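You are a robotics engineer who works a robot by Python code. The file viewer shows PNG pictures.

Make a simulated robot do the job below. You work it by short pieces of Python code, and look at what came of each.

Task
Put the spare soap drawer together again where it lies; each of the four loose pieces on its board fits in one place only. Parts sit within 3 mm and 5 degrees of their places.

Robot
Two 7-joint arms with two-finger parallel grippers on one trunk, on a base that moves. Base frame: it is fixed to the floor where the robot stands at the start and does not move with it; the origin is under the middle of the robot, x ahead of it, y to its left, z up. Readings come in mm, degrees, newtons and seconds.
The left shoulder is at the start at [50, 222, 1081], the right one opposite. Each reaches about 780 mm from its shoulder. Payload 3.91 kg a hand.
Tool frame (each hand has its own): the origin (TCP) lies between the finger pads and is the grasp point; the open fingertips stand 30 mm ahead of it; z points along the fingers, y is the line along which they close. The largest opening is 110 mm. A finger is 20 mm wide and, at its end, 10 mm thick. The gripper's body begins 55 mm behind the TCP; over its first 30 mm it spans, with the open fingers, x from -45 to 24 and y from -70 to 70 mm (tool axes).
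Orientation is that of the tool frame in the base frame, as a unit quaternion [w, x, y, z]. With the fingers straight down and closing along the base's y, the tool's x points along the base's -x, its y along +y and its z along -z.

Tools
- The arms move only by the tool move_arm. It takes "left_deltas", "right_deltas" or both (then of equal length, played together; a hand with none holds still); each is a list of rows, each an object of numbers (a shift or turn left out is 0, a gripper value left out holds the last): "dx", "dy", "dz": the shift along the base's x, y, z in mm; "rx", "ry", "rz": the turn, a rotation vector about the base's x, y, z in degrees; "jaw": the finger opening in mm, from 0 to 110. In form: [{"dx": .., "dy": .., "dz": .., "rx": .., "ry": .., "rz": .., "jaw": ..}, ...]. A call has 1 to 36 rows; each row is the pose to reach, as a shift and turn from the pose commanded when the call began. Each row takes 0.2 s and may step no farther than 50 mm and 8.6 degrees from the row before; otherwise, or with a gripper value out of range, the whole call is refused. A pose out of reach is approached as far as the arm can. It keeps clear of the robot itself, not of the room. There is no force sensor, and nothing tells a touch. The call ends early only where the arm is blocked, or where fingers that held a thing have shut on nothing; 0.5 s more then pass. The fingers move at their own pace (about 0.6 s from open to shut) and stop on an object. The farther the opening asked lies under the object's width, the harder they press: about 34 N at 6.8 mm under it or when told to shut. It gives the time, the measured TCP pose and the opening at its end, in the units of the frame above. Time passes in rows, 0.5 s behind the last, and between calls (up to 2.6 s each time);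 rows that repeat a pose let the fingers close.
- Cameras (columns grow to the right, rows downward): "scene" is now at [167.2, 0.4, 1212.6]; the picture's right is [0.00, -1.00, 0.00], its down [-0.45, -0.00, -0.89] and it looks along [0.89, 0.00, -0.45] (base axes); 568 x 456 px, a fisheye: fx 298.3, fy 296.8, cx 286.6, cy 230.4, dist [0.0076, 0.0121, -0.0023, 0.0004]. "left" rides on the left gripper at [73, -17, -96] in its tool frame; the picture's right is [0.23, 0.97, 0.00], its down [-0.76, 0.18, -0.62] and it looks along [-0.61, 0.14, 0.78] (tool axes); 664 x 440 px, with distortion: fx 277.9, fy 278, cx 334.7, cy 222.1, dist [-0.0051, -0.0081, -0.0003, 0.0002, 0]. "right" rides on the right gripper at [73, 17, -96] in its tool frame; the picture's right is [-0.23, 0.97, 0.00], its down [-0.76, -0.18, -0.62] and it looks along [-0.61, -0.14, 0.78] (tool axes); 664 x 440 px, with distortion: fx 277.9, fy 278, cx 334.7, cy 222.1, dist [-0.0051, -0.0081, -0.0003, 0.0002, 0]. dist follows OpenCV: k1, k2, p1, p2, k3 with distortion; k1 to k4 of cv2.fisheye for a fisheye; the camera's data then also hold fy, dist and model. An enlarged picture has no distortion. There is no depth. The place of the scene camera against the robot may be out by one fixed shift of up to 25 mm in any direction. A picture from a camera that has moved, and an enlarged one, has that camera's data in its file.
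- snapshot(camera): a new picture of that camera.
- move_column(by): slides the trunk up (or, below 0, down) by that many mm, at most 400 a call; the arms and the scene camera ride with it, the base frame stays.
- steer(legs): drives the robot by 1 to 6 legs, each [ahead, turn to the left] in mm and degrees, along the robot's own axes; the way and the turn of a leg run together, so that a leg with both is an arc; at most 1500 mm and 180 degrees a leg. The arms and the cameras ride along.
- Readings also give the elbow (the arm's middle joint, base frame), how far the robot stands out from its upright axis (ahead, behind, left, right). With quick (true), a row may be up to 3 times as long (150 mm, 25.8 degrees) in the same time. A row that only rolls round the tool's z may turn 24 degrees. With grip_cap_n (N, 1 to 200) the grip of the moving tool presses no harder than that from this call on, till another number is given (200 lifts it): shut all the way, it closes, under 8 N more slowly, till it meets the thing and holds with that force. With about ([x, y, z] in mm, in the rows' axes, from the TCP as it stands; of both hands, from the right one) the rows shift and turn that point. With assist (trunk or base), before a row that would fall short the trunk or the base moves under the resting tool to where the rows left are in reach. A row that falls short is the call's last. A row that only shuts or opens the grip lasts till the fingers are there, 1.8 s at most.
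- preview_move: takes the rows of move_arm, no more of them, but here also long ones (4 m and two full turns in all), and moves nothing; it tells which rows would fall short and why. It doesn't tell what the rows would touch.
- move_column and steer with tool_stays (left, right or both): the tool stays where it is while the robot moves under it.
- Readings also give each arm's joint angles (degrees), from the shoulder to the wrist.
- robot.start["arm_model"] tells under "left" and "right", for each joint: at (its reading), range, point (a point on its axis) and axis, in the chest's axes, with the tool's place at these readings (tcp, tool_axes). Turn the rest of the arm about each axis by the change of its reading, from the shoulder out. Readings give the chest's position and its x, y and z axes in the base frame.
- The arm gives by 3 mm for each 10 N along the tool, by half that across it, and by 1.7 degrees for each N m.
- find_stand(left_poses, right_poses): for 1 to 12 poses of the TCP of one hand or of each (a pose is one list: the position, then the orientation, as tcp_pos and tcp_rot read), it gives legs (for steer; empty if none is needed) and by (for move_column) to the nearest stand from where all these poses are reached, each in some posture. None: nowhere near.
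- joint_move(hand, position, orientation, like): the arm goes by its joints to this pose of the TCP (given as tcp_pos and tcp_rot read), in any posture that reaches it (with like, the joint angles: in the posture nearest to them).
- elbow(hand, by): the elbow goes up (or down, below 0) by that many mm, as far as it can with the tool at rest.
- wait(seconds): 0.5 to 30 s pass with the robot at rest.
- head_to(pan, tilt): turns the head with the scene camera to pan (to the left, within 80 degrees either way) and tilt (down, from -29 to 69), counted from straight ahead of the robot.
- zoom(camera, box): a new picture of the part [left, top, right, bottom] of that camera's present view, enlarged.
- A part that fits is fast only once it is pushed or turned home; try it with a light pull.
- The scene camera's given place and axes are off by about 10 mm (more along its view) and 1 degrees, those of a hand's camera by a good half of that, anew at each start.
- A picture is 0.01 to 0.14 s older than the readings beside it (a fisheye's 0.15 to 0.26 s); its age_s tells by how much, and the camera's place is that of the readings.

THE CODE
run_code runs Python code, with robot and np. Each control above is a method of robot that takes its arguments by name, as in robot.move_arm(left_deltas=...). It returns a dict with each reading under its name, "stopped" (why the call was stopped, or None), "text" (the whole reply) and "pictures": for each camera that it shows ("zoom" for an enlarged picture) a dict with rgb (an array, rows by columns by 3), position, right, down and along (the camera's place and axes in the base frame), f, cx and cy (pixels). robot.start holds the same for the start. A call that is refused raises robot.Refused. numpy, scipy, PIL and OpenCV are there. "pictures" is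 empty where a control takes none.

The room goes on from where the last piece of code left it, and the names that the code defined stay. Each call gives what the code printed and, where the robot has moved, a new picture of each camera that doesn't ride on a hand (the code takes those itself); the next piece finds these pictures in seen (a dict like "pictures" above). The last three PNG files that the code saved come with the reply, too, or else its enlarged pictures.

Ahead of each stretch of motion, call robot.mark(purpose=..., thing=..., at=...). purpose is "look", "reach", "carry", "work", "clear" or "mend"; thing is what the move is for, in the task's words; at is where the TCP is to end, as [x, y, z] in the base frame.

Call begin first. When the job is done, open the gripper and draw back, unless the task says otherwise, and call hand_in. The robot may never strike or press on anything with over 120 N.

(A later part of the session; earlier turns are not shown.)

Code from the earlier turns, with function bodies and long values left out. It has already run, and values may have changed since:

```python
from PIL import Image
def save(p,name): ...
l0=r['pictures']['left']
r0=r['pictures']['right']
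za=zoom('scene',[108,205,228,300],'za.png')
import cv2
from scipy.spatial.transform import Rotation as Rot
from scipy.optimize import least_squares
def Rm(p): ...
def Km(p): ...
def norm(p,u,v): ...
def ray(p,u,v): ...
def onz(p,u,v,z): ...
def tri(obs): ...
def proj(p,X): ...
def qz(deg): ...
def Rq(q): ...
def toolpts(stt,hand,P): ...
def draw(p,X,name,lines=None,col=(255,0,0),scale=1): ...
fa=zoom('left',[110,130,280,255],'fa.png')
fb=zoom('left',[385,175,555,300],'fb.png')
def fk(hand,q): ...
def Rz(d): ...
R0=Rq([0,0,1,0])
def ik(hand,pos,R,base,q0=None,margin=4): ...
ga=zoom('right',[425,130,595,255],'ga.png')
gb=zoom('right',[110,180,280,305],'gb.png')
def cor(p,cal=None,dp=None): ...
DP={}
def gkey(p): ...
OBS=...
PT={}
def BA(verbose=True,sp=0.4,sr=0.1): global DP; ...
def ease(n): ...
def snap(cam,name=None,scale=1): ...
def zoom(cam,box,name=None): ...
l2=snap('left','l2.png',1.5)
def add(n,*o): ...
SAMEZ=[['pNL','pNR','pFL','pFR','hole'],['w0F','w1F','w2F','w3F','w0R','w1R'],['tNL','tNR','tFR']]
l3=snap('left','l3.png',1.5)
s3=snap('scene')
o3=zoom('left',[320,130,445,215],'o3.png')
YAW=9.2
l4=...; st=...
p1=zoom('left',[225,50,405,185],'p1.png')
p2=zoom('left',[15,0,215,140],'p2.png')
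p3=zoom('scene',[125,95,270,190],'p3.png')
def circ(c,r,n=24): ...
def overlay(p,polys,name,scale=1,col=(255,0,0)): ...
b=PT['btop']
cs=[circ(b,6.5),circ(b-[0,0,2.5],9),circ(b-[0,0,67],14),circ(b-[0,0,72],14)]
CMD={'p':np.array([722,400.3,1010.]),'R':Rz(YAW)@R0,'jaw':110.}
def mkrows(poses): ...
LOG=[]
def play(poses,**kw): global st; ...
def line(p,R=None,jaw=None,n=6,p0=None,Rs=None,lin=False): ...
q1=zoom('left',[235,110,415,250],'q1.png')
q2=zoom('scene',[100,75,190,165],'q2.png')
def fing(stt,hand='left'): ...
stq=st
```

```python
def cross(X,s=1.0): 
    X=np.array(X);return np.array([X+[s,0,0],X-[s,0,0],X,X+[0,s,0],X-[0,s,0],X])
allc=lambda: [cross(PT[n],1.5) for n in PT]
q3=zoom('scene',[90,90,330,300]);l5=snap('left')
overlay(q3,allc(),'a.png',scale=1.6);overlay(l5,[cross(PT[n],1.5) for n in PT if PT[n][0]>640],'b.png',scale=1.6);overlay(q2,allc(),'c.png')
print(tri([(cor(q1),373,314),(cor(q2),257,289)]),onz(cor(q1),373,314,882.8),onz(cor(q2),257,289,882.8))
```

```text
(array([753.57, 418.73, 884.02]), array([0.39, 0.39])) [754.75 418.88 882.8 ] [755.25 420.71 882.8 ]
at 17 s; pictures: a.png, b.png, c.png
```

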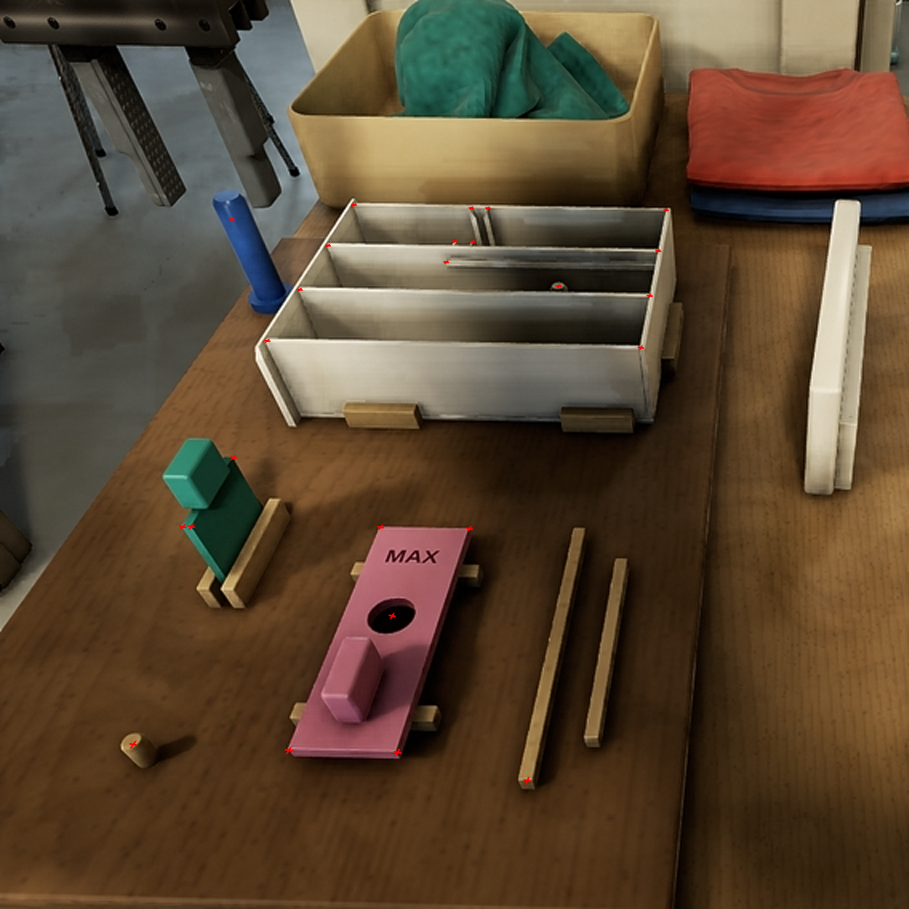

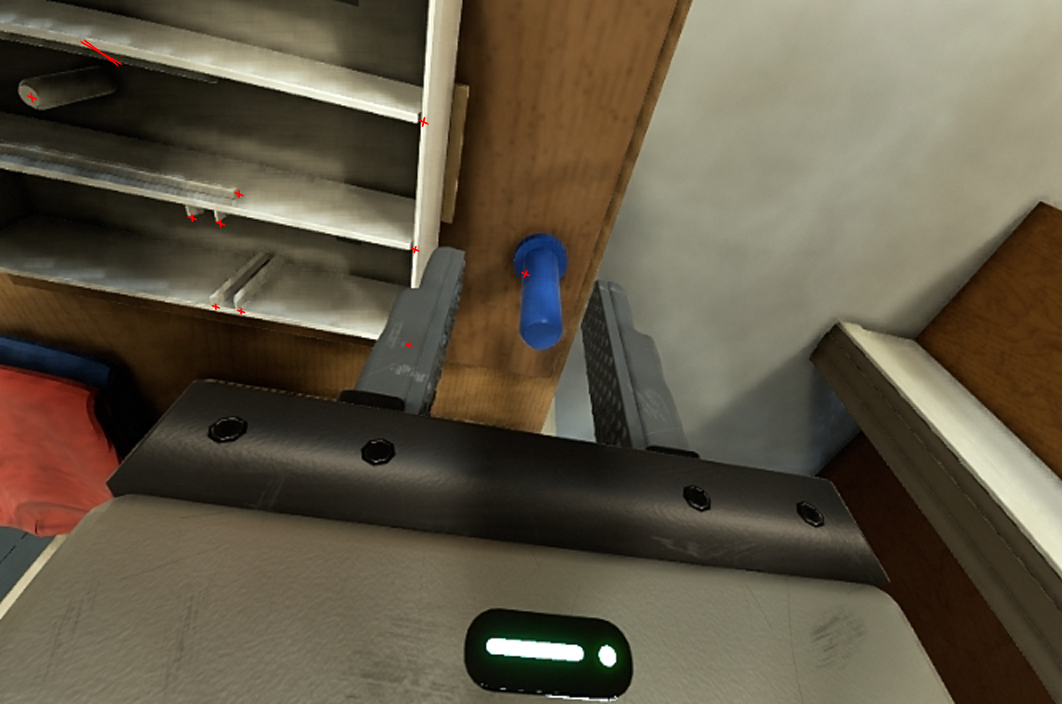

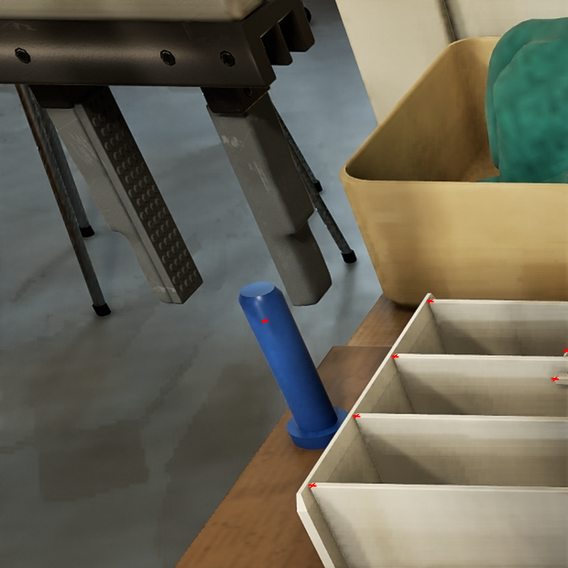

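```python
q4=zoom('left',[0,20,280,215],'q4.png')
q5=zoom('left',[255,135,405,235],'q5.png')
```

```text
at 17 s; pictures: q4.png, q5.png
```

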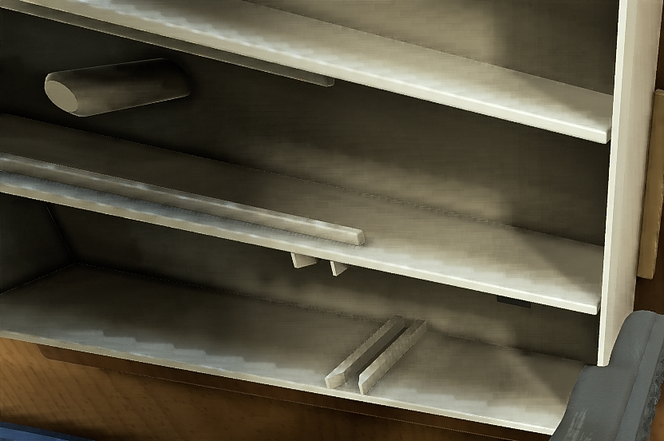

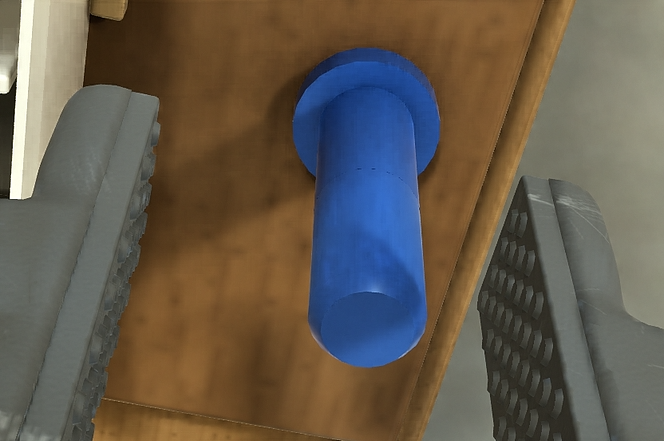

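```python
add('w1F',(q4,606,137),(q2,355,415));add('w2F',(q4,596,310),(q2,393,355));add('w0F',(q2,310,485));add('w3F',(q2,429,300))
add('stem',(q4,60,96));add('ribNL',(q4,334,275));add('ribNR',(q4,295,267));add('ribFL',(q4,363,394));add('ribFR',(q4,328,388))
add('btop2',(q5,368,330),(q2,257,289))
SAMEZ.append(['btop','btop2'])
d=0.6
FIX=[(fa,446,48,toolpts(robot.start,'left',[10,-55-d,30])),(fa,445,170,toolpts(robot.start,'left',[-10,-55-d,30])),
(fb,186,39,toolpts(robot.start,'left',[10,55+d,30])),(fb,136,135,toolpts(robot.start,'left',[-10,55+d,30])),
(ga,122,58,toolpts(robot.start,'right',[10,55+d,30])),(ga,119,185,toolpts(robot.start,'right',[-10,55+d,30])),
(gb,461,38,toolpts(robot.start,'right',[10,-55-d,30])),(gb,515,138,toolpts(robot.start,'right',[-10,-55-d,30])),
(q5,160,96,toolpts(stq,'left',[10,-21.95-d,30])),(q5,522,174,toolpts(stq,'left',[10,21.95+d,30])),(q5,476,300,toolpts(stq,'left',[-10,21.95+d,30]))]
BA(sp=0.6,sr=0.15)
for k,v in DP.items(): print(k,v)
```

```text
scene [ -1.16   1.83   6.68  -0.08   0.07  -0.45   1.99   0.67 -15.21] +- [4.5  3.45 3.41 0.14 0.13 0.13]
left [  4.58   1.19 -11.17  -0.35  -0.32   0.    -0.    -0.    -0.  ] +- [0.47 0.52 0.57 0.18 0.15 0.14]
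right [-4.06 -3.4   2.24 -0.5   0.42 -0.04  0.    0.   -0.  ] +- [0.6  0.64 0.53 0.23 0.19 0.15]
pNL [442.5  231.32 828.35] +- [0.65 0.72 1.18] [1.  2.6 0.2 0.7 0.9]
pNR [449.53 188.58 828.42] +- [0.68 0.7  1.18] [1.1 1.  1.2 0.3 0.8]
pFL [564.68 251.08 828.43] +- [0.71 0.56 1.16] [0.9 1.1 1.4 1.6 0.5 0.2]
peg [433.86 293.93 827.61] +- [0.66 0.76 1.29] [0.1 0.1 0.8 0.5 0.7]
st [450.65 136.63 821.15] +- [0.76 0.73 1.35] [1.3 0.6 0.3 0.3 0.8]
hole [514.15 221.28 828.47] +- [0.72 0.65 1.18] [0.7 1.9 0.8 1.1 0.6]
w0F [650.68 343.97 863.99] +- [0.71 0.57 1.12] [0.5 0.2 1.1 2.1 1.1 0.8 0.4 1.1 1.1]
w1F [699.31 352.06 863.95] +- [0.75 0.54 1.12] [0.6 0.1 0.4 0.4 0.1 0.6 1.3 1.3 0.9 0.5]
w0R [682.14 149.97 863.95] +- [0.89 0.58 1.12] [2.3 0.7 0.8 1.4 0.1 0.9 0.9 0.4]
w1R [730.64 158.38 863.96] +- [0.96 0.6  1.12] [0.1 0.6 0.2 1.3 1.2 3.9 0.3 0.7 0.4]
stem [745.29 217.96 854.3 ] +- [0.94 0.57 1.15] [0.8 2.3 0.8 1.3 0.2 1.  0.4 0.4]
btop [729.52 401.47 884.36] +- [0.88 0.67 1.22] [1.1 0.7 0.4 1.6 1.2 0.8 0.3 0.4]
tcorner [414.51 -88.71 799.79] +- [2.36 1.82 4.35] [0.5 0.5 0.4]
bcorner [409.82  69.38 819.18] +- [2.08 1.27 4.  ] [0.5 0.2 0.5]
w2F [746.5  359.64 863.99] +- [0.89 0.6  1.14] [0.3 0.8 1.5 0.5 0.3 0.7 0.7 0.9 1. ]
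w3F [795.43 367.57 864.01] +- [1.07 0.69 1.14] [0.7 0.5 0.9 1.1 0.5 0.9 0.9 0.5]
pFR [571.69 208.48 828.5 ] +- [0.76 0.59 1.17] [0.4 0.6 0.6 0.8]
tNL [520.34 309.84 861.55] +- [0.62 0.57 1.11] [0.3 0.2]
tNR [521.16 306.3  861.51] +- [0.62 0.56 1.11] [0.1 0.1]
tFR [565.64 313.29 861.46] +- [0.63 0.54 1.11] [0.4 0.3]
ribFL [805.41 293.89 864.1 ] +- [1.12 0.63 1.24] [0.8 1.  1.9 0.7 0.2]
ribFR [806.86 283.42 864.41] +- [1.13 0.63 1.25] [0.6 1.  3.2 1.1 0.4]
w2R [778.16 165.95 864.06] +- [1.07 0.66 1.13] [0.1 2.1 1.1 0.3 0.2]
w3R [826.99 173.72 863.93] +- [1.21 0.71 1.14] [0.2 0.7 0.7 1.2 0.5]
ribNL [763.93 287.08 864.8 ] +- [0.96 0.57 1.22] [0.2 0.8 1.3 0.3 0.2]
ribNR [765.7  276.73 864.65] +- [0.97 0.58 1.21] [0.6 0.9 0.8 0.8 0.3]
ledgeE [753.2  290.09 857.19] +- [1.02 0.58 1.29] [1.4 3.2 0.9 3.1]
btop2 [753.93 419.58 884.34] +- [1.05 0.84 1.24] [0.1 0.2]
fix [3.8 2.2 1.1 1.7 0.8 2.2 0.6 2.3 2.5 2.1 0.6] rms 1.1280026185022578
('left', np.float64(372.6), np.float64(340.5), np.float64(1181.7)) [-0.04 -0.06  0.1  -0.03  0.02  0.05]
('left', np.float64(520.6), np.float64(341.3), np.float64(1181.4)) [ 0.02  0.24  0.14  0.01 -0.04  0.02]
('left', np.float64(573.4), np.float64(273.2), np.float64(1181.3)) [ 0.18 -0.44  0.26 -0.14 -0.04 -0.05]
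('left', np.float64(654.1), np.float64(372.9), np.float64(1107.7)) [-0.17 -0.43 -1.18  0.05  0.06  0.04]
('left', np.float64(662.4), np.float64(375.2), np.float64(1021.2)) [-0.04  0.65  0.24  0.05 -0.   -0.07]
('right', np.float64(330.7), np.float64(33.6), np.float64(1195.5)) [ 0.04  0.08  0.16  0.07 -0.08 -0.01]
('scene', np.float64(136.6), np.float64(35.1), np.float64(1165.8)) [ 0.16 -0.04  0.09  0.07 -0.01 -0.03]
('scene', np.float64(167.2), np.float64(0.4), np.float64(1212.6)) [-0.07  0.08  0.04 -0.07 -0.04 -0.01]
('scene', np.float64(285.2), np.float64(35.4), np.float64(1165.6)) [-0.24 -0.03 -0.06  0.02  0.02  0.01]
('scene', np.float64(289.3), np.float64(11.4), np.float64(1164.8)) [ 0.16 -0.01 -0.11 -0.04  0.05  0.  ]
at 17 s; pictures: none, as the robot has not moved
```

```python
robot.mark(purpose='reach',thing='blue siphon cap',at=[753.9,419,885])
Rg=Rz(YAW)@R0
r=play([([735,405.2,924],Rg,None),([744,411.3,921],Rg,None),([751.5,416.3,913],Rg,None),([754,418,900],Rg,None),([754,418,890],Rg,None),([754,418,885],Rg,None)])
t1=zoom('left',[245,130,425,280]);t2=zoom('scene',[100,80,180,160]);stt1=st
b2=PT['btop2'];cs=[circ(b2,6.7),circ(b2-[0,0,71],14)]
overlay(t1,cs+fing(st),'a.png');overlay(t2,cs+fing(st),'b.png');
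```

```text
t 18.9 cmd [754. 418. 885.] meas [754.2, 418.1, 884.8] err [ 0.2  0.1 -0.2] rot err [-0.13  0.22 -0.02] w 43.8 q [87.5, 53.2, -86.1, 44.0, 87.7, -90.4, 9.7] chest [149.0, 0.2, 1082.6]
at 19 s; pictures: scene, a.png, b.png
```

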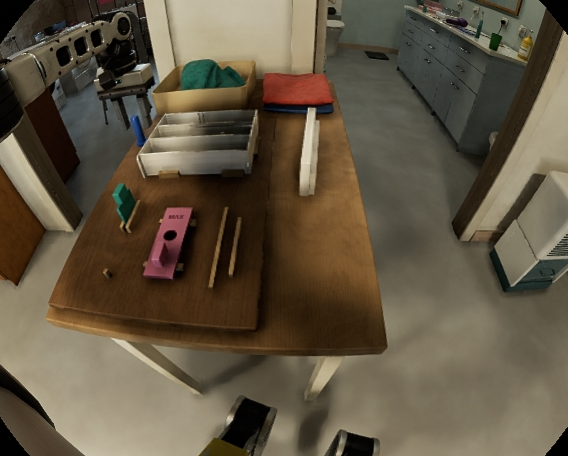

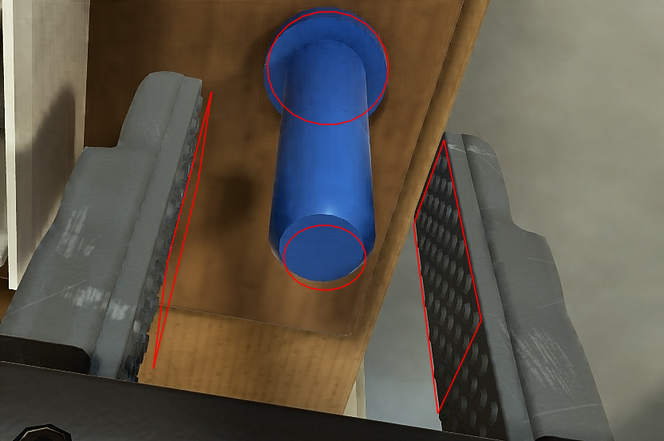

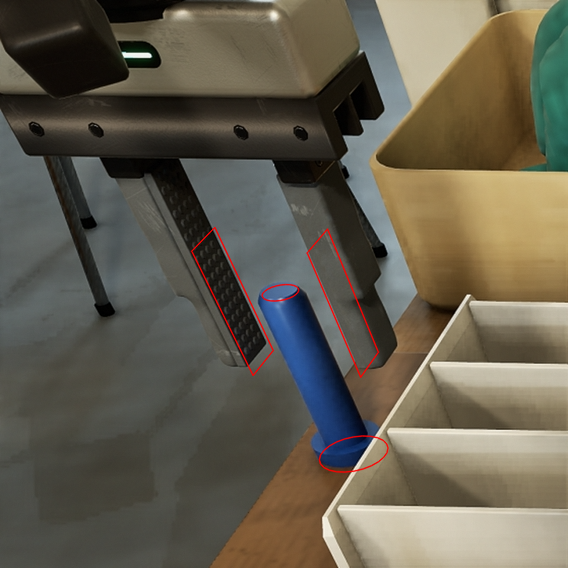

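```python
sts=[(l0,[444.4,357.7,1086.8],[0,-0.001,1,0]),(l2,[592.2,358.2,1086.8],[0,-0.001,1,0]),(l3,[648.3,277.7,1085.5],[0,0.084,0.996,0]),(l4,[722.4,400.8,1011.2],[-0.002,-0.08,0.997,-0.001]),(q1,stq['left_tcp_pos'],stq['left_tcp_rot']),(t1,st['left_tcp_pos'],st['left_tcp_rot'])]
for p,pos,q in sts:
    R=Rq(q);print(R.T@(p['position']-np.array(pos)),np.degrees(Rot.from_matrix(R.T@Rm(p)).as_rotvec()))
print(t2['position'],q2['position'],p3['position'],s3['position'])
print(st['text'])
with np.printoptions(precision=5):
    print(t1['right'],t1['along'],t2['along'],q2['along'],s3['along'])
for pc,r in LOG:
    p,R,_=fk('left',r['left_joint angles']);print(pc,r['left_tcp_pos'],Rz(-9.8)@p+[148.6,-0.4,1080.7])
```

```text
[ 71.83 -17.06 -94.9 ] [-32.55 -25.87  73.73]
[ 71.63 -16.76 -94.6 ] [-32.48 -25.83  73.75]
[ 73.09 -16.98 -95.8 ] [-32.49 -25.79  73.76]
[ 72.27 -16.81 -96.17] [-32.56 -25.83  73.74]
[ 71.97 -17.47 -95.97] [-32.53 -25.83  73.75]
[ 73.35 -18.46 -94.97] [-32.5  -25.73  73.81]
[ 289.3   11.5 1166.7] [ 289.3   11.4 1164.8] [ 289.3   11.4 1164.8] [ 289.3   11.9 1165.6]
t: 18.9
left_tcp_pos: [754.2, 418.1, 884.8]
left_tcp_rot: [-0.002, -0.08, 0.997, -0.001]
left_width: 43.8
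left_joint angles: [87.5, 53.2, -86.1, 44.0, 87.7, -90.4, 9.7]
left_elbow: [465.3, 399.1, 1076.5]
right_tcp_pos: [472.8, -322.0, 1098.2]
right_tcp_rot: [0.0, 0.086, 0.996, 0.001]
right_width: 109.9
right_joint angles: [124.5, 57.7, -92.6, 105.7, -64.0, 110.0, -127.7]
right_elbow: [260.8, -490.3, 1181.9]
left joints allow a turn about the tool's z of: [180.0, -160.0]
trunk travel left (down, up): [-323.0, 160.0]
robot x, y, heading: [144.5, 1.1, -9.7]
stands out: [573.0, 293.0, 575.0, 526.0]
chest position: [149.0, 0.2, 1082.6]
chest axes: [[0.9854, -0.1703, 0.0], [0.1703, 0.9854, 0.0], [0.0, 0.0001, 1.0]]
head pan, tilt: [20.0, 50.0]
[-0.3793  0.9252  0.0002] [ 0.5729  0.235  -0.7853] [ 0.6328  0.1136 -0.7659] [ 0.6328  0.1137 -0.7659] [ 0.6327  0.1136 -0.766 ]
[730.5 402.2 925. ] [730.3, 403.7, 924.9] [730.36 402.68 926.63]
[754. 418. 885.] [754.2, 418.1, 884.8] [753.13 416.94 884.08]
at 19 s; pictures: none, as the robot has not moved
```

```python
RCT={'left':Rot.from_matrix([Rq(q).T@Rm(p) for p,pos,q in sts]).mean().as_matrix(),'right':Rq(robot.start['right_tcp_rot']).T@Rm(r0)}
TCT={'left':np.array([72.7,-17.2,-95.7]),'right':np.array([72.7,17.2,-95.7])}
def tool(p):
    R=Rm(p)@RCT[p['cam']].T; return np.array(p['position'])-R@TCT[p['cam']],R
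def tp(p,P):
    t,R=tool(p);return np.array(P,float)@R.T+t
def fing(p,w): return [tp(p,[[10,y,-20],[10,y,30],[-10,y,30],[-10,y,-20]]) for y in (-w/2,w/2)]
d=0.6
FIX=[(fa,446,48,tp(fa,[10,-55-d,30])),(fa,445,170,tp(fa,[-10,-55-d,30])),
(fb,186,39,tp(fb,[10,55+d,30])),(fb,136,135,tp(fb,[-10,55+d,30])),
(ga,122,58,tp(ga,[10,55+d,30])),(ga,119,185,tp(ga,[-10,55+d,30])),
(gb,461,38,tp(gb,[10,-55-d,30])),(gb,515,138,tp(gb,[-10,-55-d,30])),
(q5,160,96,tp(q5,[10,-21.95-d,30])),(q5,522,174,tp(q5,[10,21.95+d,30])),(q5,476,300,tp(q5,[-10,21.95+d,30]))]
add('btop2',(t1,320,248),(t2,281,292));add('w3F',(t2,470,301));add('w2F',(t2,430,362));add('w1F',(t2,387,429));add('w0F',(t2,338,507))
BA(sp=0.25,sr=0.06)
for k,v in DP.items(): print(k[0],np.array(k[1:]),v)
print(tool(t1)[0],tool(q1)[0])
b2=PT['btop2'];cs=[circ(b2,6.7),circ(b2-[0,0,71],14)]
overlay(t1,cs+fing(t1,43.9),'a.png');overlay(t2,cs+fing(t1,43.9),'b.png');
```

```text
scene [ -1.07   1.22   7.79  -0.06   0.14  -0.46   1.2    0.95 -15.42] +- [3.61 2.68 2.33 0.1  0.09 0.08]
left [  4.4    1.76 -10.31  -0.33  -0.36   0.02   0.    -0.    -0.  ] +- [0.31 0.32 0.54 0.09 0.09 0.1 ]
right [-3.12 -3.37  1.85 -0.62  0.34 -0.02 -0.    0.    0.  ] +- [0.42 0.46 0.52 0.14 0.11 0.1 ]
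pNL [443.19 231.4  828.08] +- [0.49 0.56 0.91] [0.9 2.7 0.3 0.9 1.1]
pNR [450.21 188.68 828.15] +- [0.53 0.52 0.9 ] [1.1 1.  1.5 0.2 1. ]
pFL [565.39 251.06 828.17] +- [0.49 0.42 0.89] [1.  1.2 1.3 1.6 0.5 0.2]
peg [434.65 294.05 827.18] +- [0.5  0.6  1.05] [0.4 0.3 1.1 0.5 0.9]
st [451.31 136.75 820.87] +- [0.59 0.55 1.07] [1.3 0.7 0.5 0.4 0.6]
hole [514.84 221.32 828.21] +- [0.56 0.51 0.91] [0.8 1.9 0.7 1.1 0.5]
w0F [651.23 343.82 863.92] +- [0.5  0.38 0.84] [0.6 0.1 1.2 1.9 1.3 0.5 0.8 1.2 0.9 0.9]
w1F [699.9  351.89 863.9 ] +- [0.47 0.31 0.83] [0.7 0.3 0.6 0.6 0.1 0.4 2.2 1.5 1.9 0.2 0.8]
w0R [682.7  149.94 863.9 ] +- [0.63 0.42 0.83] [2.6 0.6 0.9 1.4 0.2 1.1 1.1 0.4]
w1R [731.07 158.26 863.97] +- [0.62 0.42 0.82] [0.2 1.  0.4 1.1 1.  4.4 0.8 1.3 0.4]
stem [745.85 217.86 854.21] +- [0.58 0.39 0.84] [0.8 2.2 1.  1.3 0.2 1.3 0.4 0.7]
btop [730.36 401.4  883.96] +- [0.59 0.37 0.93] [0.9 0.7 0.6 1.6 1.2 1.1 0.7 0.3]
tcorner [414.71 -88.54 800.19] +- [2.28 1.66 4.22] [0.6 0.4 0.5]
bcorner [410.2   69.43 819.27] +- [2.02 1.14 3.9 ] [0.5 0.2 0.5]
w2F [747.06 359.43 863.97] +- [0.55 0.34 0.85] [0.5 0.9 1.5 0.6 0.2 1.5 0.9 1.6 0.8 1.1]
w3F [796.03 367.33 863.96] +- [0.66 0.39 0.85] [0.6 0.9 0.8 0.9 0.8 1.3 0.9 0.4 1. ]
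pFR [572.37 208.48 828.25] +- [0.53 0.45 0.89] [0.5 0.6 0.6 0.9]
tNL [521.12 309.82 861.19] +- [0.42 0.42 0.87] [0.3 0.3]
tNR [521.94 306.28 861.16] +- [0.42 0.41 0.87] [0.1 0.1]
tFR [566.41 313.26 861.12] +- [0.44 0.4  0.87] [0.4 0.2]
ribFL [805.84 293.69 864.01] +- [0.75 0.39 0.95] [0.7 0.9 1.7 0.8 0.2]
ribFR [807.28 283.25 864.31] +- [0.77 0.4  0.96] [0.5 0.9 3.  1.2 0.1]
w2R [778.57 165.81 864.04] +- [0.68 0.47 0.84] [0.5 2.  1.  0.6 0.3]
w3R [827.38 173.56 863.91] +- [0.77 0.49 0.85] [0.3 0.8 0.8 0.8 0.6]
ribNL [764.47 286.92 864.68] +- [0.64 0.37 0.96] [0.2 0.7 1.3 0.6 0.3]
ribNR [766.24 276.59 864.53] +- [0.64 0.38 0.94] [0.6 0.8 0.7 1.  0.4]
ledgeE [753.75 289.94 857.07] +- [0.73 0.38 1.03] [1.4 3.2 0.9 3.1]
btop2 [754.23 418.86 883.89] +- [0.7  0.41 0.95] [1.6 1.2 1.8 1.8]
fix [1.8 3.3 0.2 0.7 1.5 1.9 1.7 2.2 0.9 1.5 1.2] rms 1.1726784195662883
left [ 372.6  340.5 1181.7] [-0.04 -0.    0.02 -0.01  0.01  0.02]
left [ 520.6  341.3 1181.4] [-0.01  0.14  0.1   0.03 -0.03  0.01]
left [ 573.4  273.2 1181.3] [ 0.03 -0.3   0.2  -0.13 -0.04 -0.05]
left [ 654.1  372.9 1107.7] [-0.21 -0.25 -0.71  0.01  0.12  0.  ]
left [ 662.4  375.2 1021.2] [-0.12  0.12 -0.11 -0.    0.02 -0.  ]
left [685.1 388.4 980.1] [ 0.29  0.21  0.26  0.03 -0.05  0.01]
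right [ 330.7   33.6 1195.5] [ 0.07  0.03 -0.01  0.01 -0.02 -0.  ]
scene [ 136.6   35.1 1165.8] [ 0.07  0.02  0.09  0.05 -0.04 -0.02]
scene [ 167.2    0.4 1212.6] [-0.01  0.02 -0.   -0.03 -0.01  0.02]
scene [ 285.2   35.4 1165.6] [-0.09 -0.    0.    0.02  0.01  0.  ]
scene [ 289.3   11.4 1164.8] [ 0.04  0.   -0.04 -0.02  0.02 -0.01]
scene [ 289.3   11.5 1166.7] [-0.01 -0.04 -0.06 -0.02  0.03  0.  ]
[753.64 416.77 883.99] [731.1  403.55 925.2 ]
at 19 s; pictures: a.png, b.png
```

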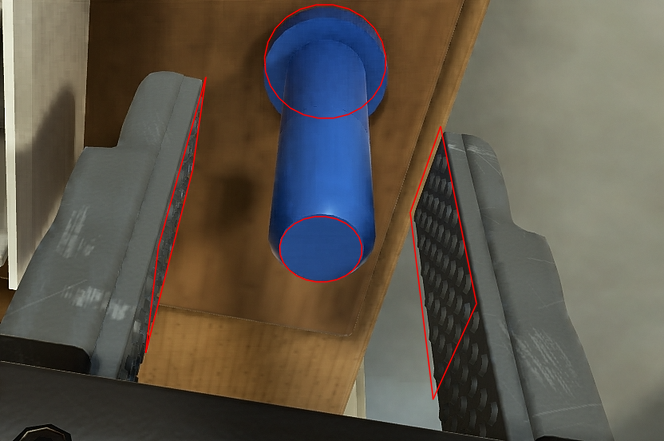

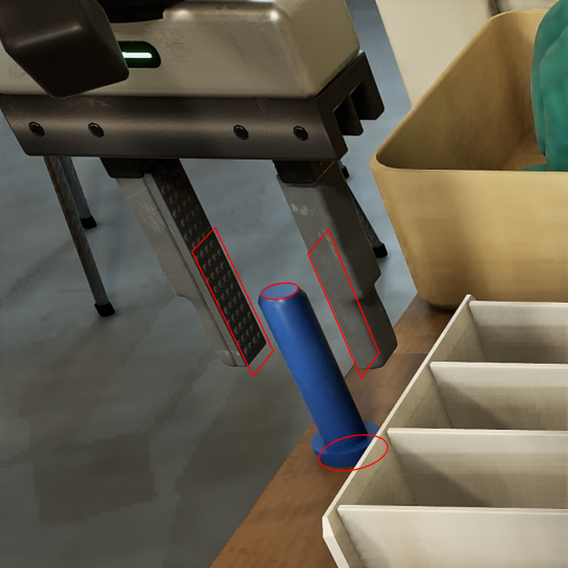

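```python
t3=zoom('left',[245,130,425,280]);t4=zoom('scene',[100,80,180,160])
print(t3['position'],t1['position'],t3['age_s'],t1['age_s'],t4['position'],t2['position'],t4['age_s'],t2['age_s'])
def shift(a,b,box=None):
    A=cv2.cvtColor(a['rgb'],cv2.COLOR_RGB2GRAY).astype(np.float32);B=cv2.cvtColor(b['rgb'],cv2.COLOR_RGB2GRAY).astype(np.float32)
    if box: A=A[box[1]:box[3],box[0]:box[2]];B=B[box[1]:box[3],box[0]:box[2]]
    return cv2.phaseCorrelate(A.copy(),B.copy(),cv2.createHanningWindow(A.shape[::-1],cv2.CV_32F))
print(shift(t1,t3,[230,0,420,300]),shift(t2,t4,[0,0,370,250]),shift(t2,t4,[300,300,568,568]))
overlay(t3,cs+fing(t3,43.9),'a.png');overlay(t4,cs+fing(t3,43.9),'b.png',scale=1.5);
```

```text
[685.1 388.4 980.1] [685.1 388.4 980.1] 0.11 0.11 [ 289.3   11.5 1166.7] [ 289.3   11.5 1166.7] 0.192 0.192
((-0.031079286912159887, -0.027390871764652047), 0.9765733738740285) ((0.49116911782584793, 0.001529939780354539), 0.9557804020182291) ((-0.005259785882770984, 0.005805215851722778), 0.9283184840093751)
at 19 s; pictures: a.png, b.png
```

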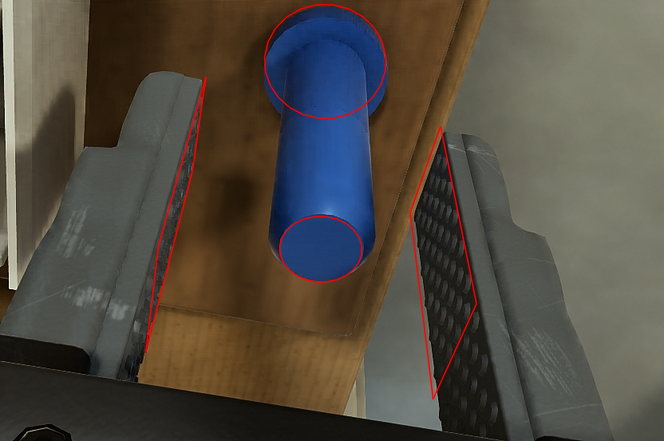

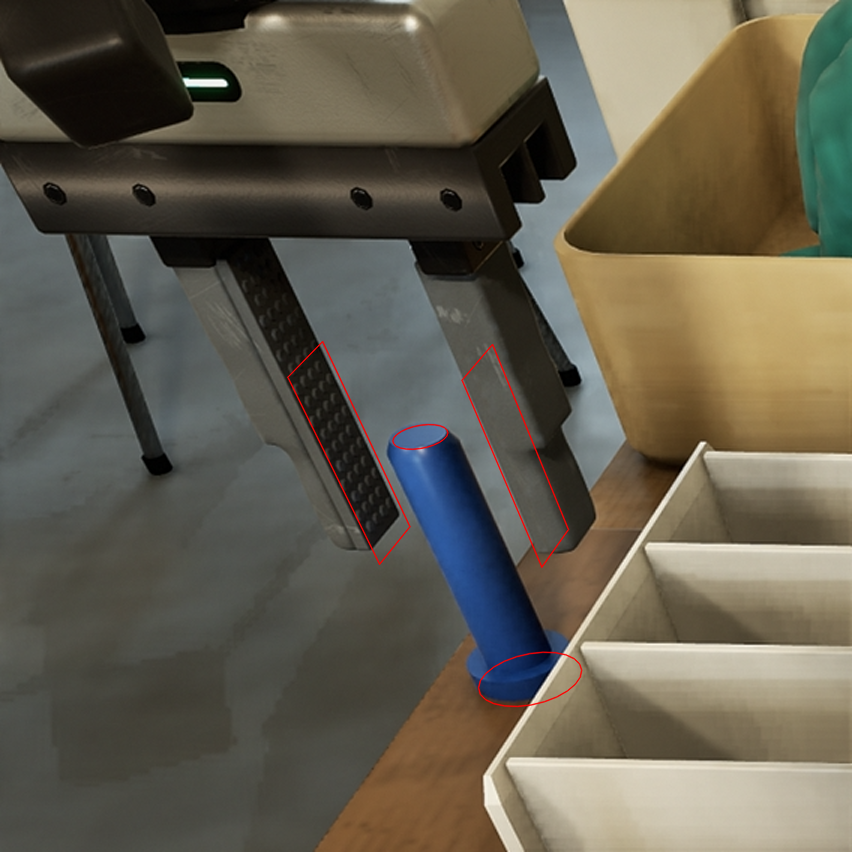

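```python
r=play([([754.3,419.5,885],Rg,30),([754.3,419.5,885],Rg,0)])
u1=zoom('left',[245,120,425,270]);u2=zoom('scene',[100,80,180,160])
print(tool(u1)[0],u1['age_s'],u2['age_s'])
overlay(u1,cs+fing(u1,st['left_width']),'a.png',scale=1.5);overlay(u2,cs+fing(u1,st['left_width']),'b.png',scale=1.5);
```

```text
t 19.6 cmd [754.3 419.5 885. ] meas [754.1, 418.9, 884.6] err [-0.2 -0.6 -0.4] rot err [-0.13  0.22 -0.02] w 16.7 q [87.5, 52.8, -86.1, 42.9, 87.7, -90.4, 9.0] chest [149.1, 0.1, 1082.6]
[754.73 419.9  885.43] 0.113 0.195
at 20 s; pictures: scene, a.png, b.png
```

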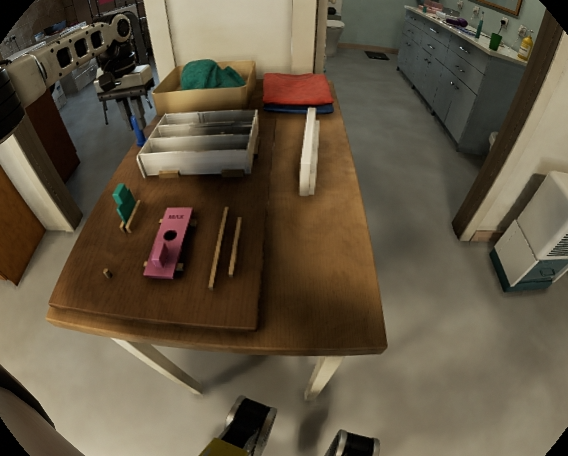

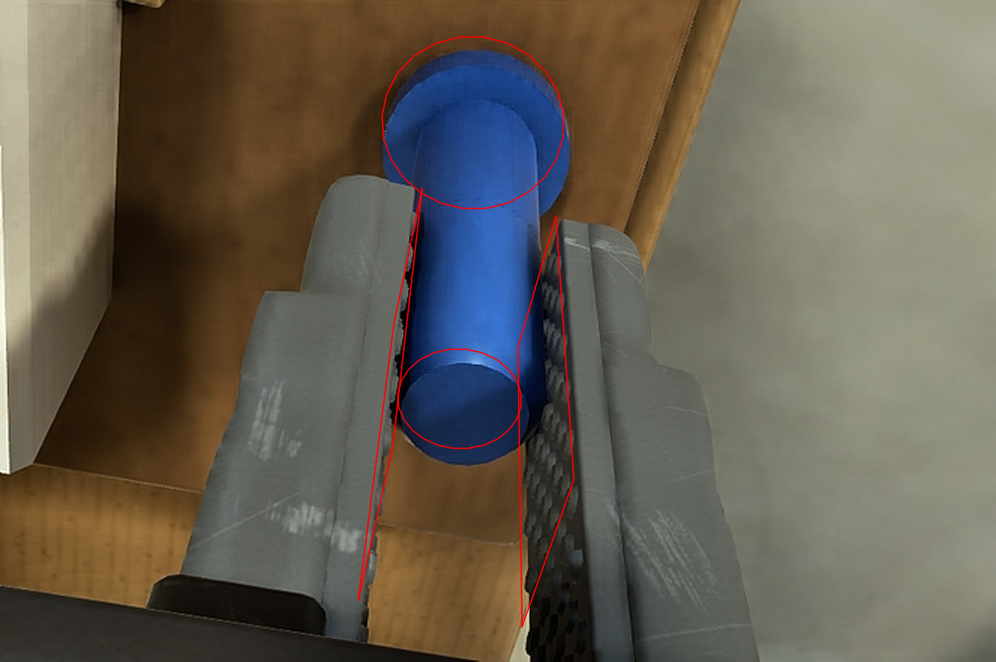

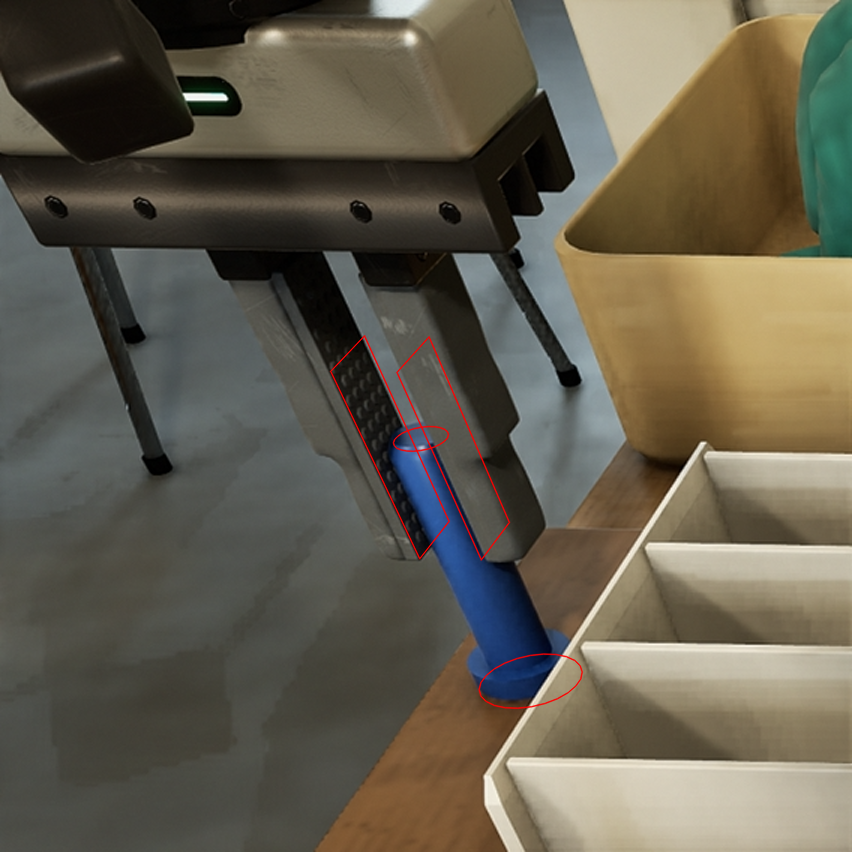

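```python
from scipy.interpolate import CubicSpline
def smooth(way,yaws=None,n=12,rad=25,jaws=None,settle=True):
    """rounded polyline from the commanded pose, eased in time"""
    W=[CMD['p']]+[np.array(w,float) for w in way];pts=[W[0]]
    for i in range(1,len(W)-1):
        a,b,c=W[i-1],W[i],W[i+1];ra=min(rad,np.linalg.norm(a-b)*.5);rc=min(rad*1.5,np.linalg.norm(c-b)*.5)
        A=b+(a-b)/np.linalg.norm(a-b)*ra;C=b+(c-b)/np.linalg.norm(c-b)*rc
        pts+=[(1-t)**2*A+2*t*(1-t)*b+t*t*C for t in np.linspace(0,1,12)]
    pts=np.array(pts+[W[-1]]);s=np.r_[0,np.cumsum(np.linalg.norm(np.diff(pts,axis=0),axis=1))]
    t=np.arange(1,n+1)/n;S=(t-np.sin(2*np.pi*t)/(2*np.pi)*(0.8+0.2*t))
    out=[]
    for k,u in enumerate(S):
        p=np.array([np.interp(u*s[-1],s,pts[:,j]) for j in range(3)])
        R=CMD['R']
        if yaws is not None:
            R1,t0,t1_=yaws;f=np.clip((t[k]-t0)/(t1_-t0),0,1);f=f-np.sin(2*np.pi*f)/(2*np.pi)*0.4
            R=Rot.from_rotvec(Rot.from_matrix(R1@CMD['R'].T).as_rotvec()*f).as_matrix()@CMD['R']
        j=None
        if jaws is not None and t[k]>=jaws[1]: j=jaws[0]
        out.append((p,R,j))
    return out
def show(ps):
    pp=CMD['p'];RR=CMD['R']
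    for p,R,j in ps:
        print(p.round(1),round(np.linalg.norm(p-pp),1),round(np.degrees(Rot.from_matrix(R@RR.T).magnitude()),1),j);pp=p;RR=R
ps=smooth([[754.3,419.5,965],[745.9,217.9,955]],n=13)
show(ps)
robot.mark(purpose='carry',thing='blue siphon cap onto the stem in the soap drawer',at=[745.9,217.9,888])
r=play(ps)
v0=snap('left','a.png',1.5);v1=zoom('left',[235,75,435,245],'b.png');v2=zoom('scene',[180,60,270,150],'c.png')
print(tool(v1)[0],v1['age_s'],v2['age_s'])
```

```text
[754.3 419.5 889.5] 4.5 0.0 None
[754.3 419.5 897.2] 7.7 0.0 None
[754.3 419.5 911.2] 14.1 0.0 None
[754.3 419.5 933.5] 22.2 0.0 None
[753.8 408.1 959.4] 28.3 0.0 None
[752.3 372.1 962.6] 36.2 0.0 None
[750.7 332.9 960.7] 39.3 0.0 None
[749.1 295.3 958.8] 37.7 0.0 None
[747.8 263.2 957.2] 32.2 0.0 None
[746.8 239.5 956.1] 23.7 0.0 None
[746.2 225.1 955.4] 14.4 0.0 None
[745.9 219.  955.1] 6.2 0.0 None
[745.9 217.9 955. ] 1.1 0.0 None
t 22.6 cmd [745.9 217.9 955. ] meas [747.1, 218.8, 954.9] err [ 1.2  0.9 -0.1] rot err [-0.01  0.11 -0.02] w 16.7 q [94.7, 42.5, -85.2, 65.1, 89.8, -98.8, 41.8] chest [149.1, 0.3, 1081.5]
[746.   218.51 955.02] 0.109 0.191
at 23 s; pictures: scene, a.png, b.png, c.png
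```

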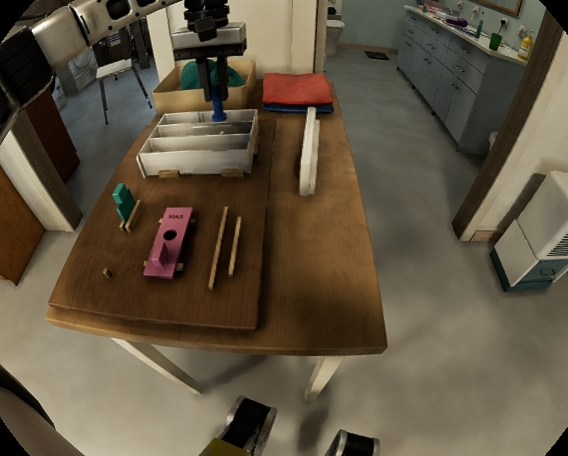

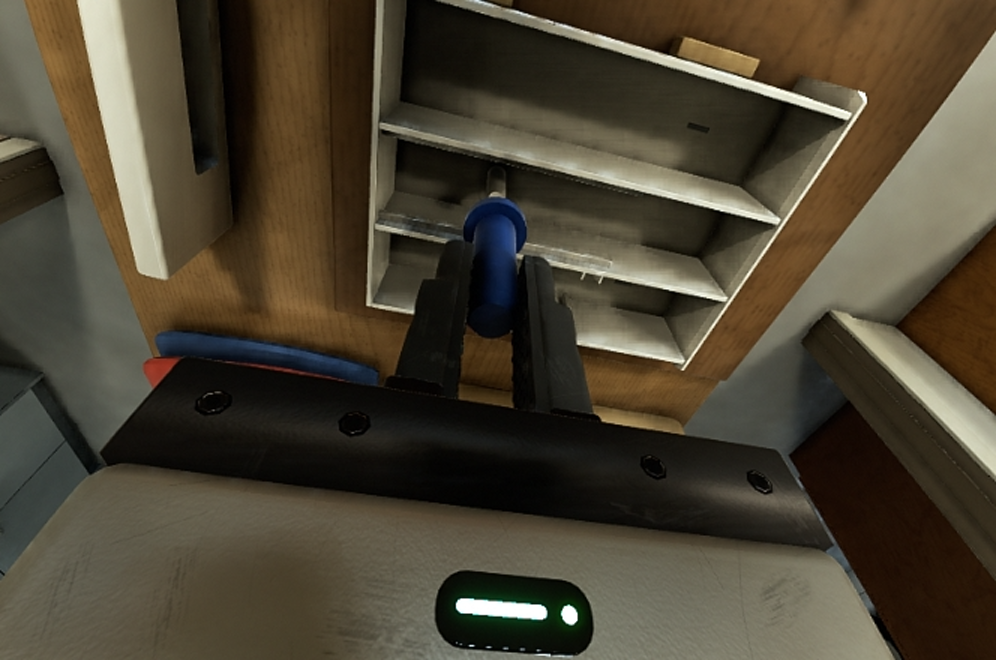

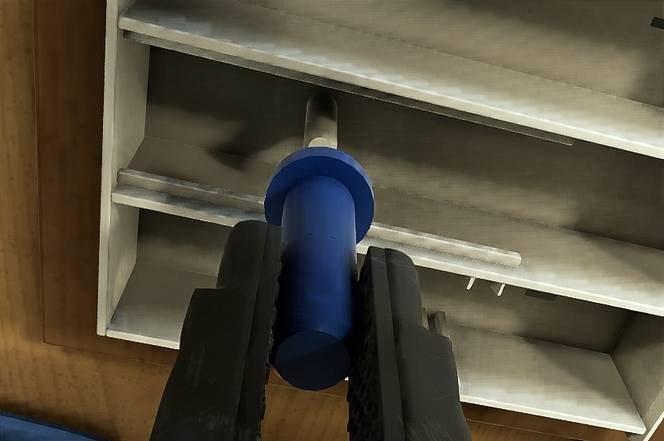

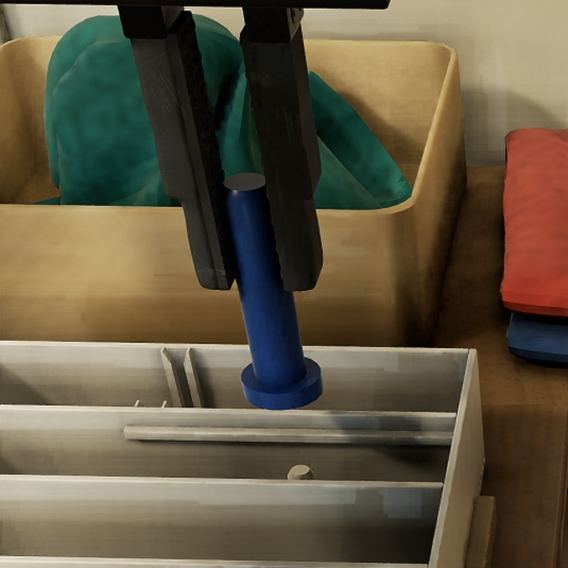

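```python
v3=zoom('left',[275,100,385,175],'a.png');v4=zoom('left',[380,45,600,255],'b.png');v5=zoom('left',[225,70,345,215],'c.png')
v6=zoom('left',[40,0,240,195])
```

```text
at 23 s; pictures: a.png, b.png, c.png
```

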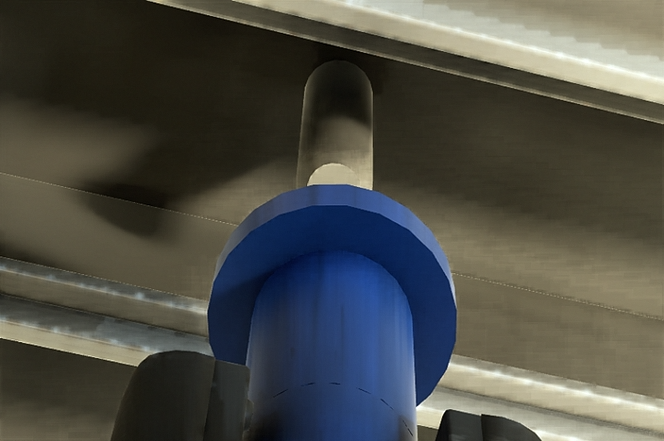

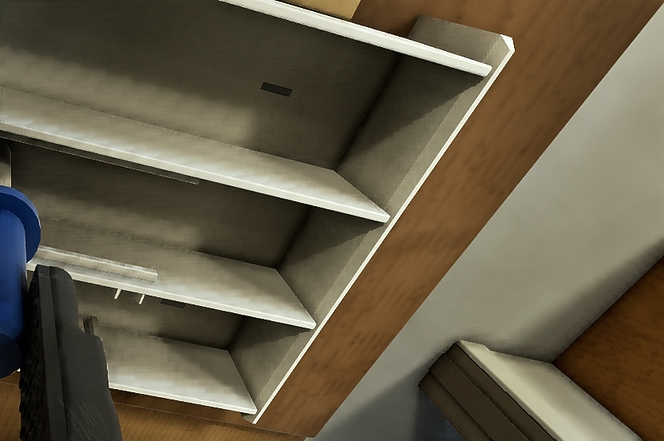

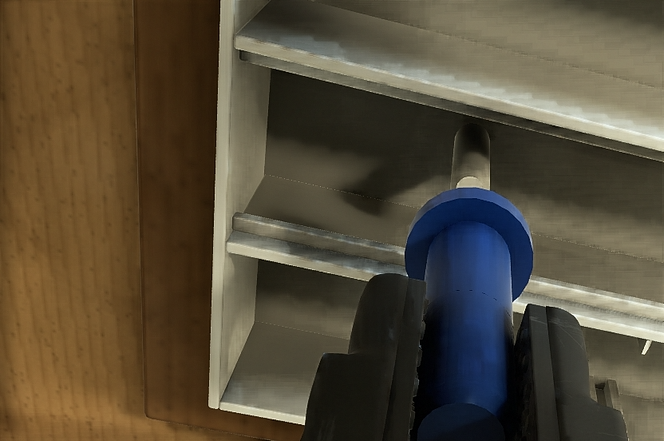

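```python
add('w0F',(v4,489,72));add('w1F',(v4,387,219));add('w2F',(v4,314,326));add('w3F',(v4,255,412));add('ribNL',(v1,499,295));add('ribNR',(v1,468,289))
add('w1R',(v5,235,45),(v2,442,486));add('w2R',(v5,227,248),(v2,455,414));add('w3R',(v5,220,407),(v2,468,350));add('stem',(v2,300,470),(v3,335,188))
OBS['btop2']=[o for o in OBS['btop2'] if o[0] is not t1]
BA(sp=0.6,sr=0.07)
for k,v in DP.items(): print(k[0],np.array(k[1:]),v)
def curvefit(model,x0,obs,prior=None):
    # obs: list of (picture, curve name, [(u,v),...])
    Q=[cor(p) for p,_,_ in obs]
    def f(x):
        M=model(x);r=[]
        for q,(p,n,uv) in zip(Q,obs):
            c=proj(q,M[n]);a=c[:-1];d=c[1:]-a
            for w in np.array(uv,float):
                t=np.clip(((w-a)*d).sum(1)/(d*d).sum(1),0,1);e=w-a-t[:,None]*d;i=np.argmin((e*e).sum(1))
                r.append((d[i,0]*(w-a[i])[1]-d[i,1]*(w-a[i])[0])/np.linalg.norm(d[i]))
        return np.r_[r,prior(x) if prior else []]
    s=least_squares(f,x0);print('fit',s.x,'sd',np.sqrt(np.diag(np.linalg.pinv(s.jac.T@s.jac))),'res',s.fun.round(1));return s.x
def cc(c,r): C=circ(c,r,72);return np.vstack([C,C[:1]])
def sm(x):
    c=x[:3];return {'bot':cc(c,x[3]),'top':cc(c+[0,0,x[4]],x[3]),'tube':cc(c+[0,0,x[4]],x[5])}
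xs=curvefit(sm,np.array([746,218,885,14,6,9.]),[(v3,'bot',[(335,184),(283,194),(380,191),(415,214),(257,208)]),(v3,'top',[(335,205),(208,316),(457,320),(440,378),(283,213),(379,213)]),(v3,'tube',[(335,251),(275,270),(390,272)]),
 (v2,'bot',[(283,409),(258,406),(310,405)]),(v2,'top',[(241,374),(321,374),(281,392)])])
print(tri([(cor(v1),313,360),(cor(v2),244,181)]),PT['stem'])
M=sm(xs);s_=PT['stem'];ex=[circ(s_,3.5),circ(s_-[0,0,3],5),circ(s_-[0,0,37],5)]
overlay(v3,list(M.values())+ex,'a.png');overlay(v2,list(M.values())+ex,'b.png',scale=1.5);
```

```text
scene [ -0.62   1.41   8.03  -0.08   0.15  -0.44   1.     1.42 -15.12] +- [4.03 3.04 2.75 0.11 0.1  0.09]
left [  4.33   1.57 -10.3   -0.4   -0.34   0.04  -0.     0.    -0.  ] +- [0.34 0.39 0.55 0.13 0.1  0.1 ]
right [-3.09 -3.25  1.75 -0.57  0.33 -0.02  0.   -0.    0.  ] +- [0.45 0.49 0.53 0.16 0.13 0.11]
pNL [443.19 231.58 827.87] +- [0.55 0.63 0.94] [0.9 2.7 0.3 0.8 1. ]
pNR [450.2  188.84 827.95] +- [0.58 0.6  0.93] [1.1 1.  1.4 0.3 0.8]
pFL [565.46 251.21 827.95] +- [0.57 0.48 0.92] [1.  1.2 1.3 1.6 0.5 0.2]
peg [434.62 294.21 827.08] +- [0.57 0.67 1.08] [0.3 0.2 1.  0.4 0.8]
st [451.31 136.88 820.63] +- [0.64 0.63 1.12] [1.3 0.7 0.4 0.5 0.8]
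hole [514.86 221.46 828.  ] +- [0.62 0.57 0.94] [0.8 1.9 0.8 1.1 0.6]
w0F [651.4  344.04 863.62] +- [0.55 0.46 0.84] [0.7 0.3 1.3 1.9 1.3 0.6 0.8 1.1 0.7 0.7 1. ]
w1F [700.21 352.07 863.54] +- [0.57 0.43 0.84] [0.8 0.2 0.6 0.5 0.  0.5 1.6 1.4 1.2 0.3 0.9 0.6]
w0R [682.9  149.99 863.55] +- [0.69 0.47 0.84] [2.4 0.7 0.9 1.5 0.2 1.1 0.9 0.3]
w1R [731.55 158.37 863.51] +- [0.69 0.46 0.84] [0.3 0.7 0.3 1.2 1.  3.8 0.8 0.9 0.5 1.8 1.1]
stem [745.91 217.97 853.87] +- [0.66 0.43 0.86] [1.1 2.2 0.9 1.1 0.8 1.4 0.2 1.1 0.8 1.8]
btop [730.66 401.59 883.62] +- [0.68 0.52 0.93] [0.8 0.8 0.6 1.8 1.3 0.7 0.4 0.3]
tcorner [414.67 -88.56 799.86] +- [2.31 1.72 4.25] [0.6 0.3 0.5]
bcorner [410.2   69.54 819.01] +- [2.04 1.19 3.91] [0.5 0.2 0.5]
w2F [747.44 359.63 863.6 ] +- [0.65 0.47 0.85] [0.4 0.9 1.5 0.6 0.2 0.8 0.8 1.1 0.9 1.1 0.6]
w3F [796.48 367.51 863.59] +- [0.78 0.52 0.86] [0.6 0.8 0.7 0.8 0.7 0.9 0.8 0.5 0.9 0.7]
pFR [572.43 208.6  828.03] +- [0.6  0.51 0.92] [0.4 0.6 0.6 0.8]
tNL [521.15 310.   861.01] +- [0.51 0.49 0.89] [0.3 0.2]
tNR [521.96 306.47 860.98] +- [0.51 0.49 0.89] [0.1 0. ]
tFR [566.46 313.43 860.93] +- [0.53 0.47 0.89] [0.4 0.2]
ribFL [806.27 293.83 863.71] +- [0.85 0.49 0.98] [0.7 1.  1.9 0.7 0.1]
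ribFR [807.71 283.36 864.01] +- [0.87 0.49 0.99] [0.6 1.  3.3 1.1 0.3]
w2R [778.9  165.97 863.68] +- [0.75 0.5  0.85] [0.1 2.2 0.8 0.3 0.2 0.1 0.7]
w3R [827.84 173.66 863.55] +- [0.86 0.53 0.86] [0.1 0.7 0.9 1.2 0.5 0.5 0.3]
ribNL [764.87 287.   864.27] +- [0.69 0.44 0.92] [0.3 0.7 1.4 0.3 0.2 0.3]
ribNR [766.59 276.68 864.22] +- [0.69 0.44 0.91] [0.6 0.8 0.8 0.8 0.3 0.1]
ledgeE [754.06 290.06 856.78] +- [0.81 0.46 1.04] [1.4 3.2 0.9 3. ]
btop2 [755.07 419.57 883.47] +- [0.81 0.63 0.95] [0.4 0.7 2.3]
fix [2.  3.1 0.3 0.6 1.3 2.  1.2 2.3 1.  1.4 1.2] rms 1.1052579095650255
left [ 372.6  340.5 1181.7] [-0.25  0.01  0.03 -0.01  0.03  0.03]
left [ 520.6  341.3 1181.4] [-0.1   0.36  0.22  0.01 -0.01  0.01]
left [ 573.4  273.2 1181.3] [ 0.1  -0.8   0.28 -0.06 -0.01 -0.02]
left [ 654.1  372.9 1107.7] [-0.35 -0.4  -1.36  0.02  0.03  0.02]
left [ 662.4  375.2 1021.2] [-0.11  0.54  0.17  0.01  0.01 -0.04]
left [ 677.3  190.1 1051. ] [ 0.48  0.07  0.27  0.02 -0.04 -0.01]
right [ 330.7   33.6 1195.5] [ 0.25  0.12 -0.    0.02 -0.02 -0.  ]
scene [ 136.6   35.1 1165.8] [ 0.17  0.11  0.29  0.05 -0.02 -0.02]
scene [ 167.2    0.4 1212.6] [-0.06  0.11 -0.02 -0.04 -0.02  0.02]
scene [ 285.2   35.4 1165.6] [-0.25  0.02  0.04  0.02  0.    0.  ]
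scene [ 289.3   11.4 1164.8] [ 0.19  0.07 -0.13 -0.02  0.02 -0.  ]
scene [ 289.3   11.5 1165.9] [ 0.   -0.16 -0.04 -0.01  0.01 -0.02]
scene [ 289.3   11.5 1166.7] [-0.05 -0.15 -0.18 -0.01  0.02  0.01]
fit [747.11 218.83 884.69  13.91   6.09   8.93] sd [0.13 0.06 0.24 0.06 0.19 0.09] res [-0.7 -1.   1.5  0.1 -0.2 -0.4 -0.   0.3 -0.7  0.4  0.5 -1.6  0.9  0.7 -0.8 -0.9  2.  -0.3  1.1 -1.2]
(array([746.81, 218.8 , 954.7 ]), array([0.14, 0.14])) [745.91 217.97 853.87]
at 23 s; pictures: a.png, b.png
```

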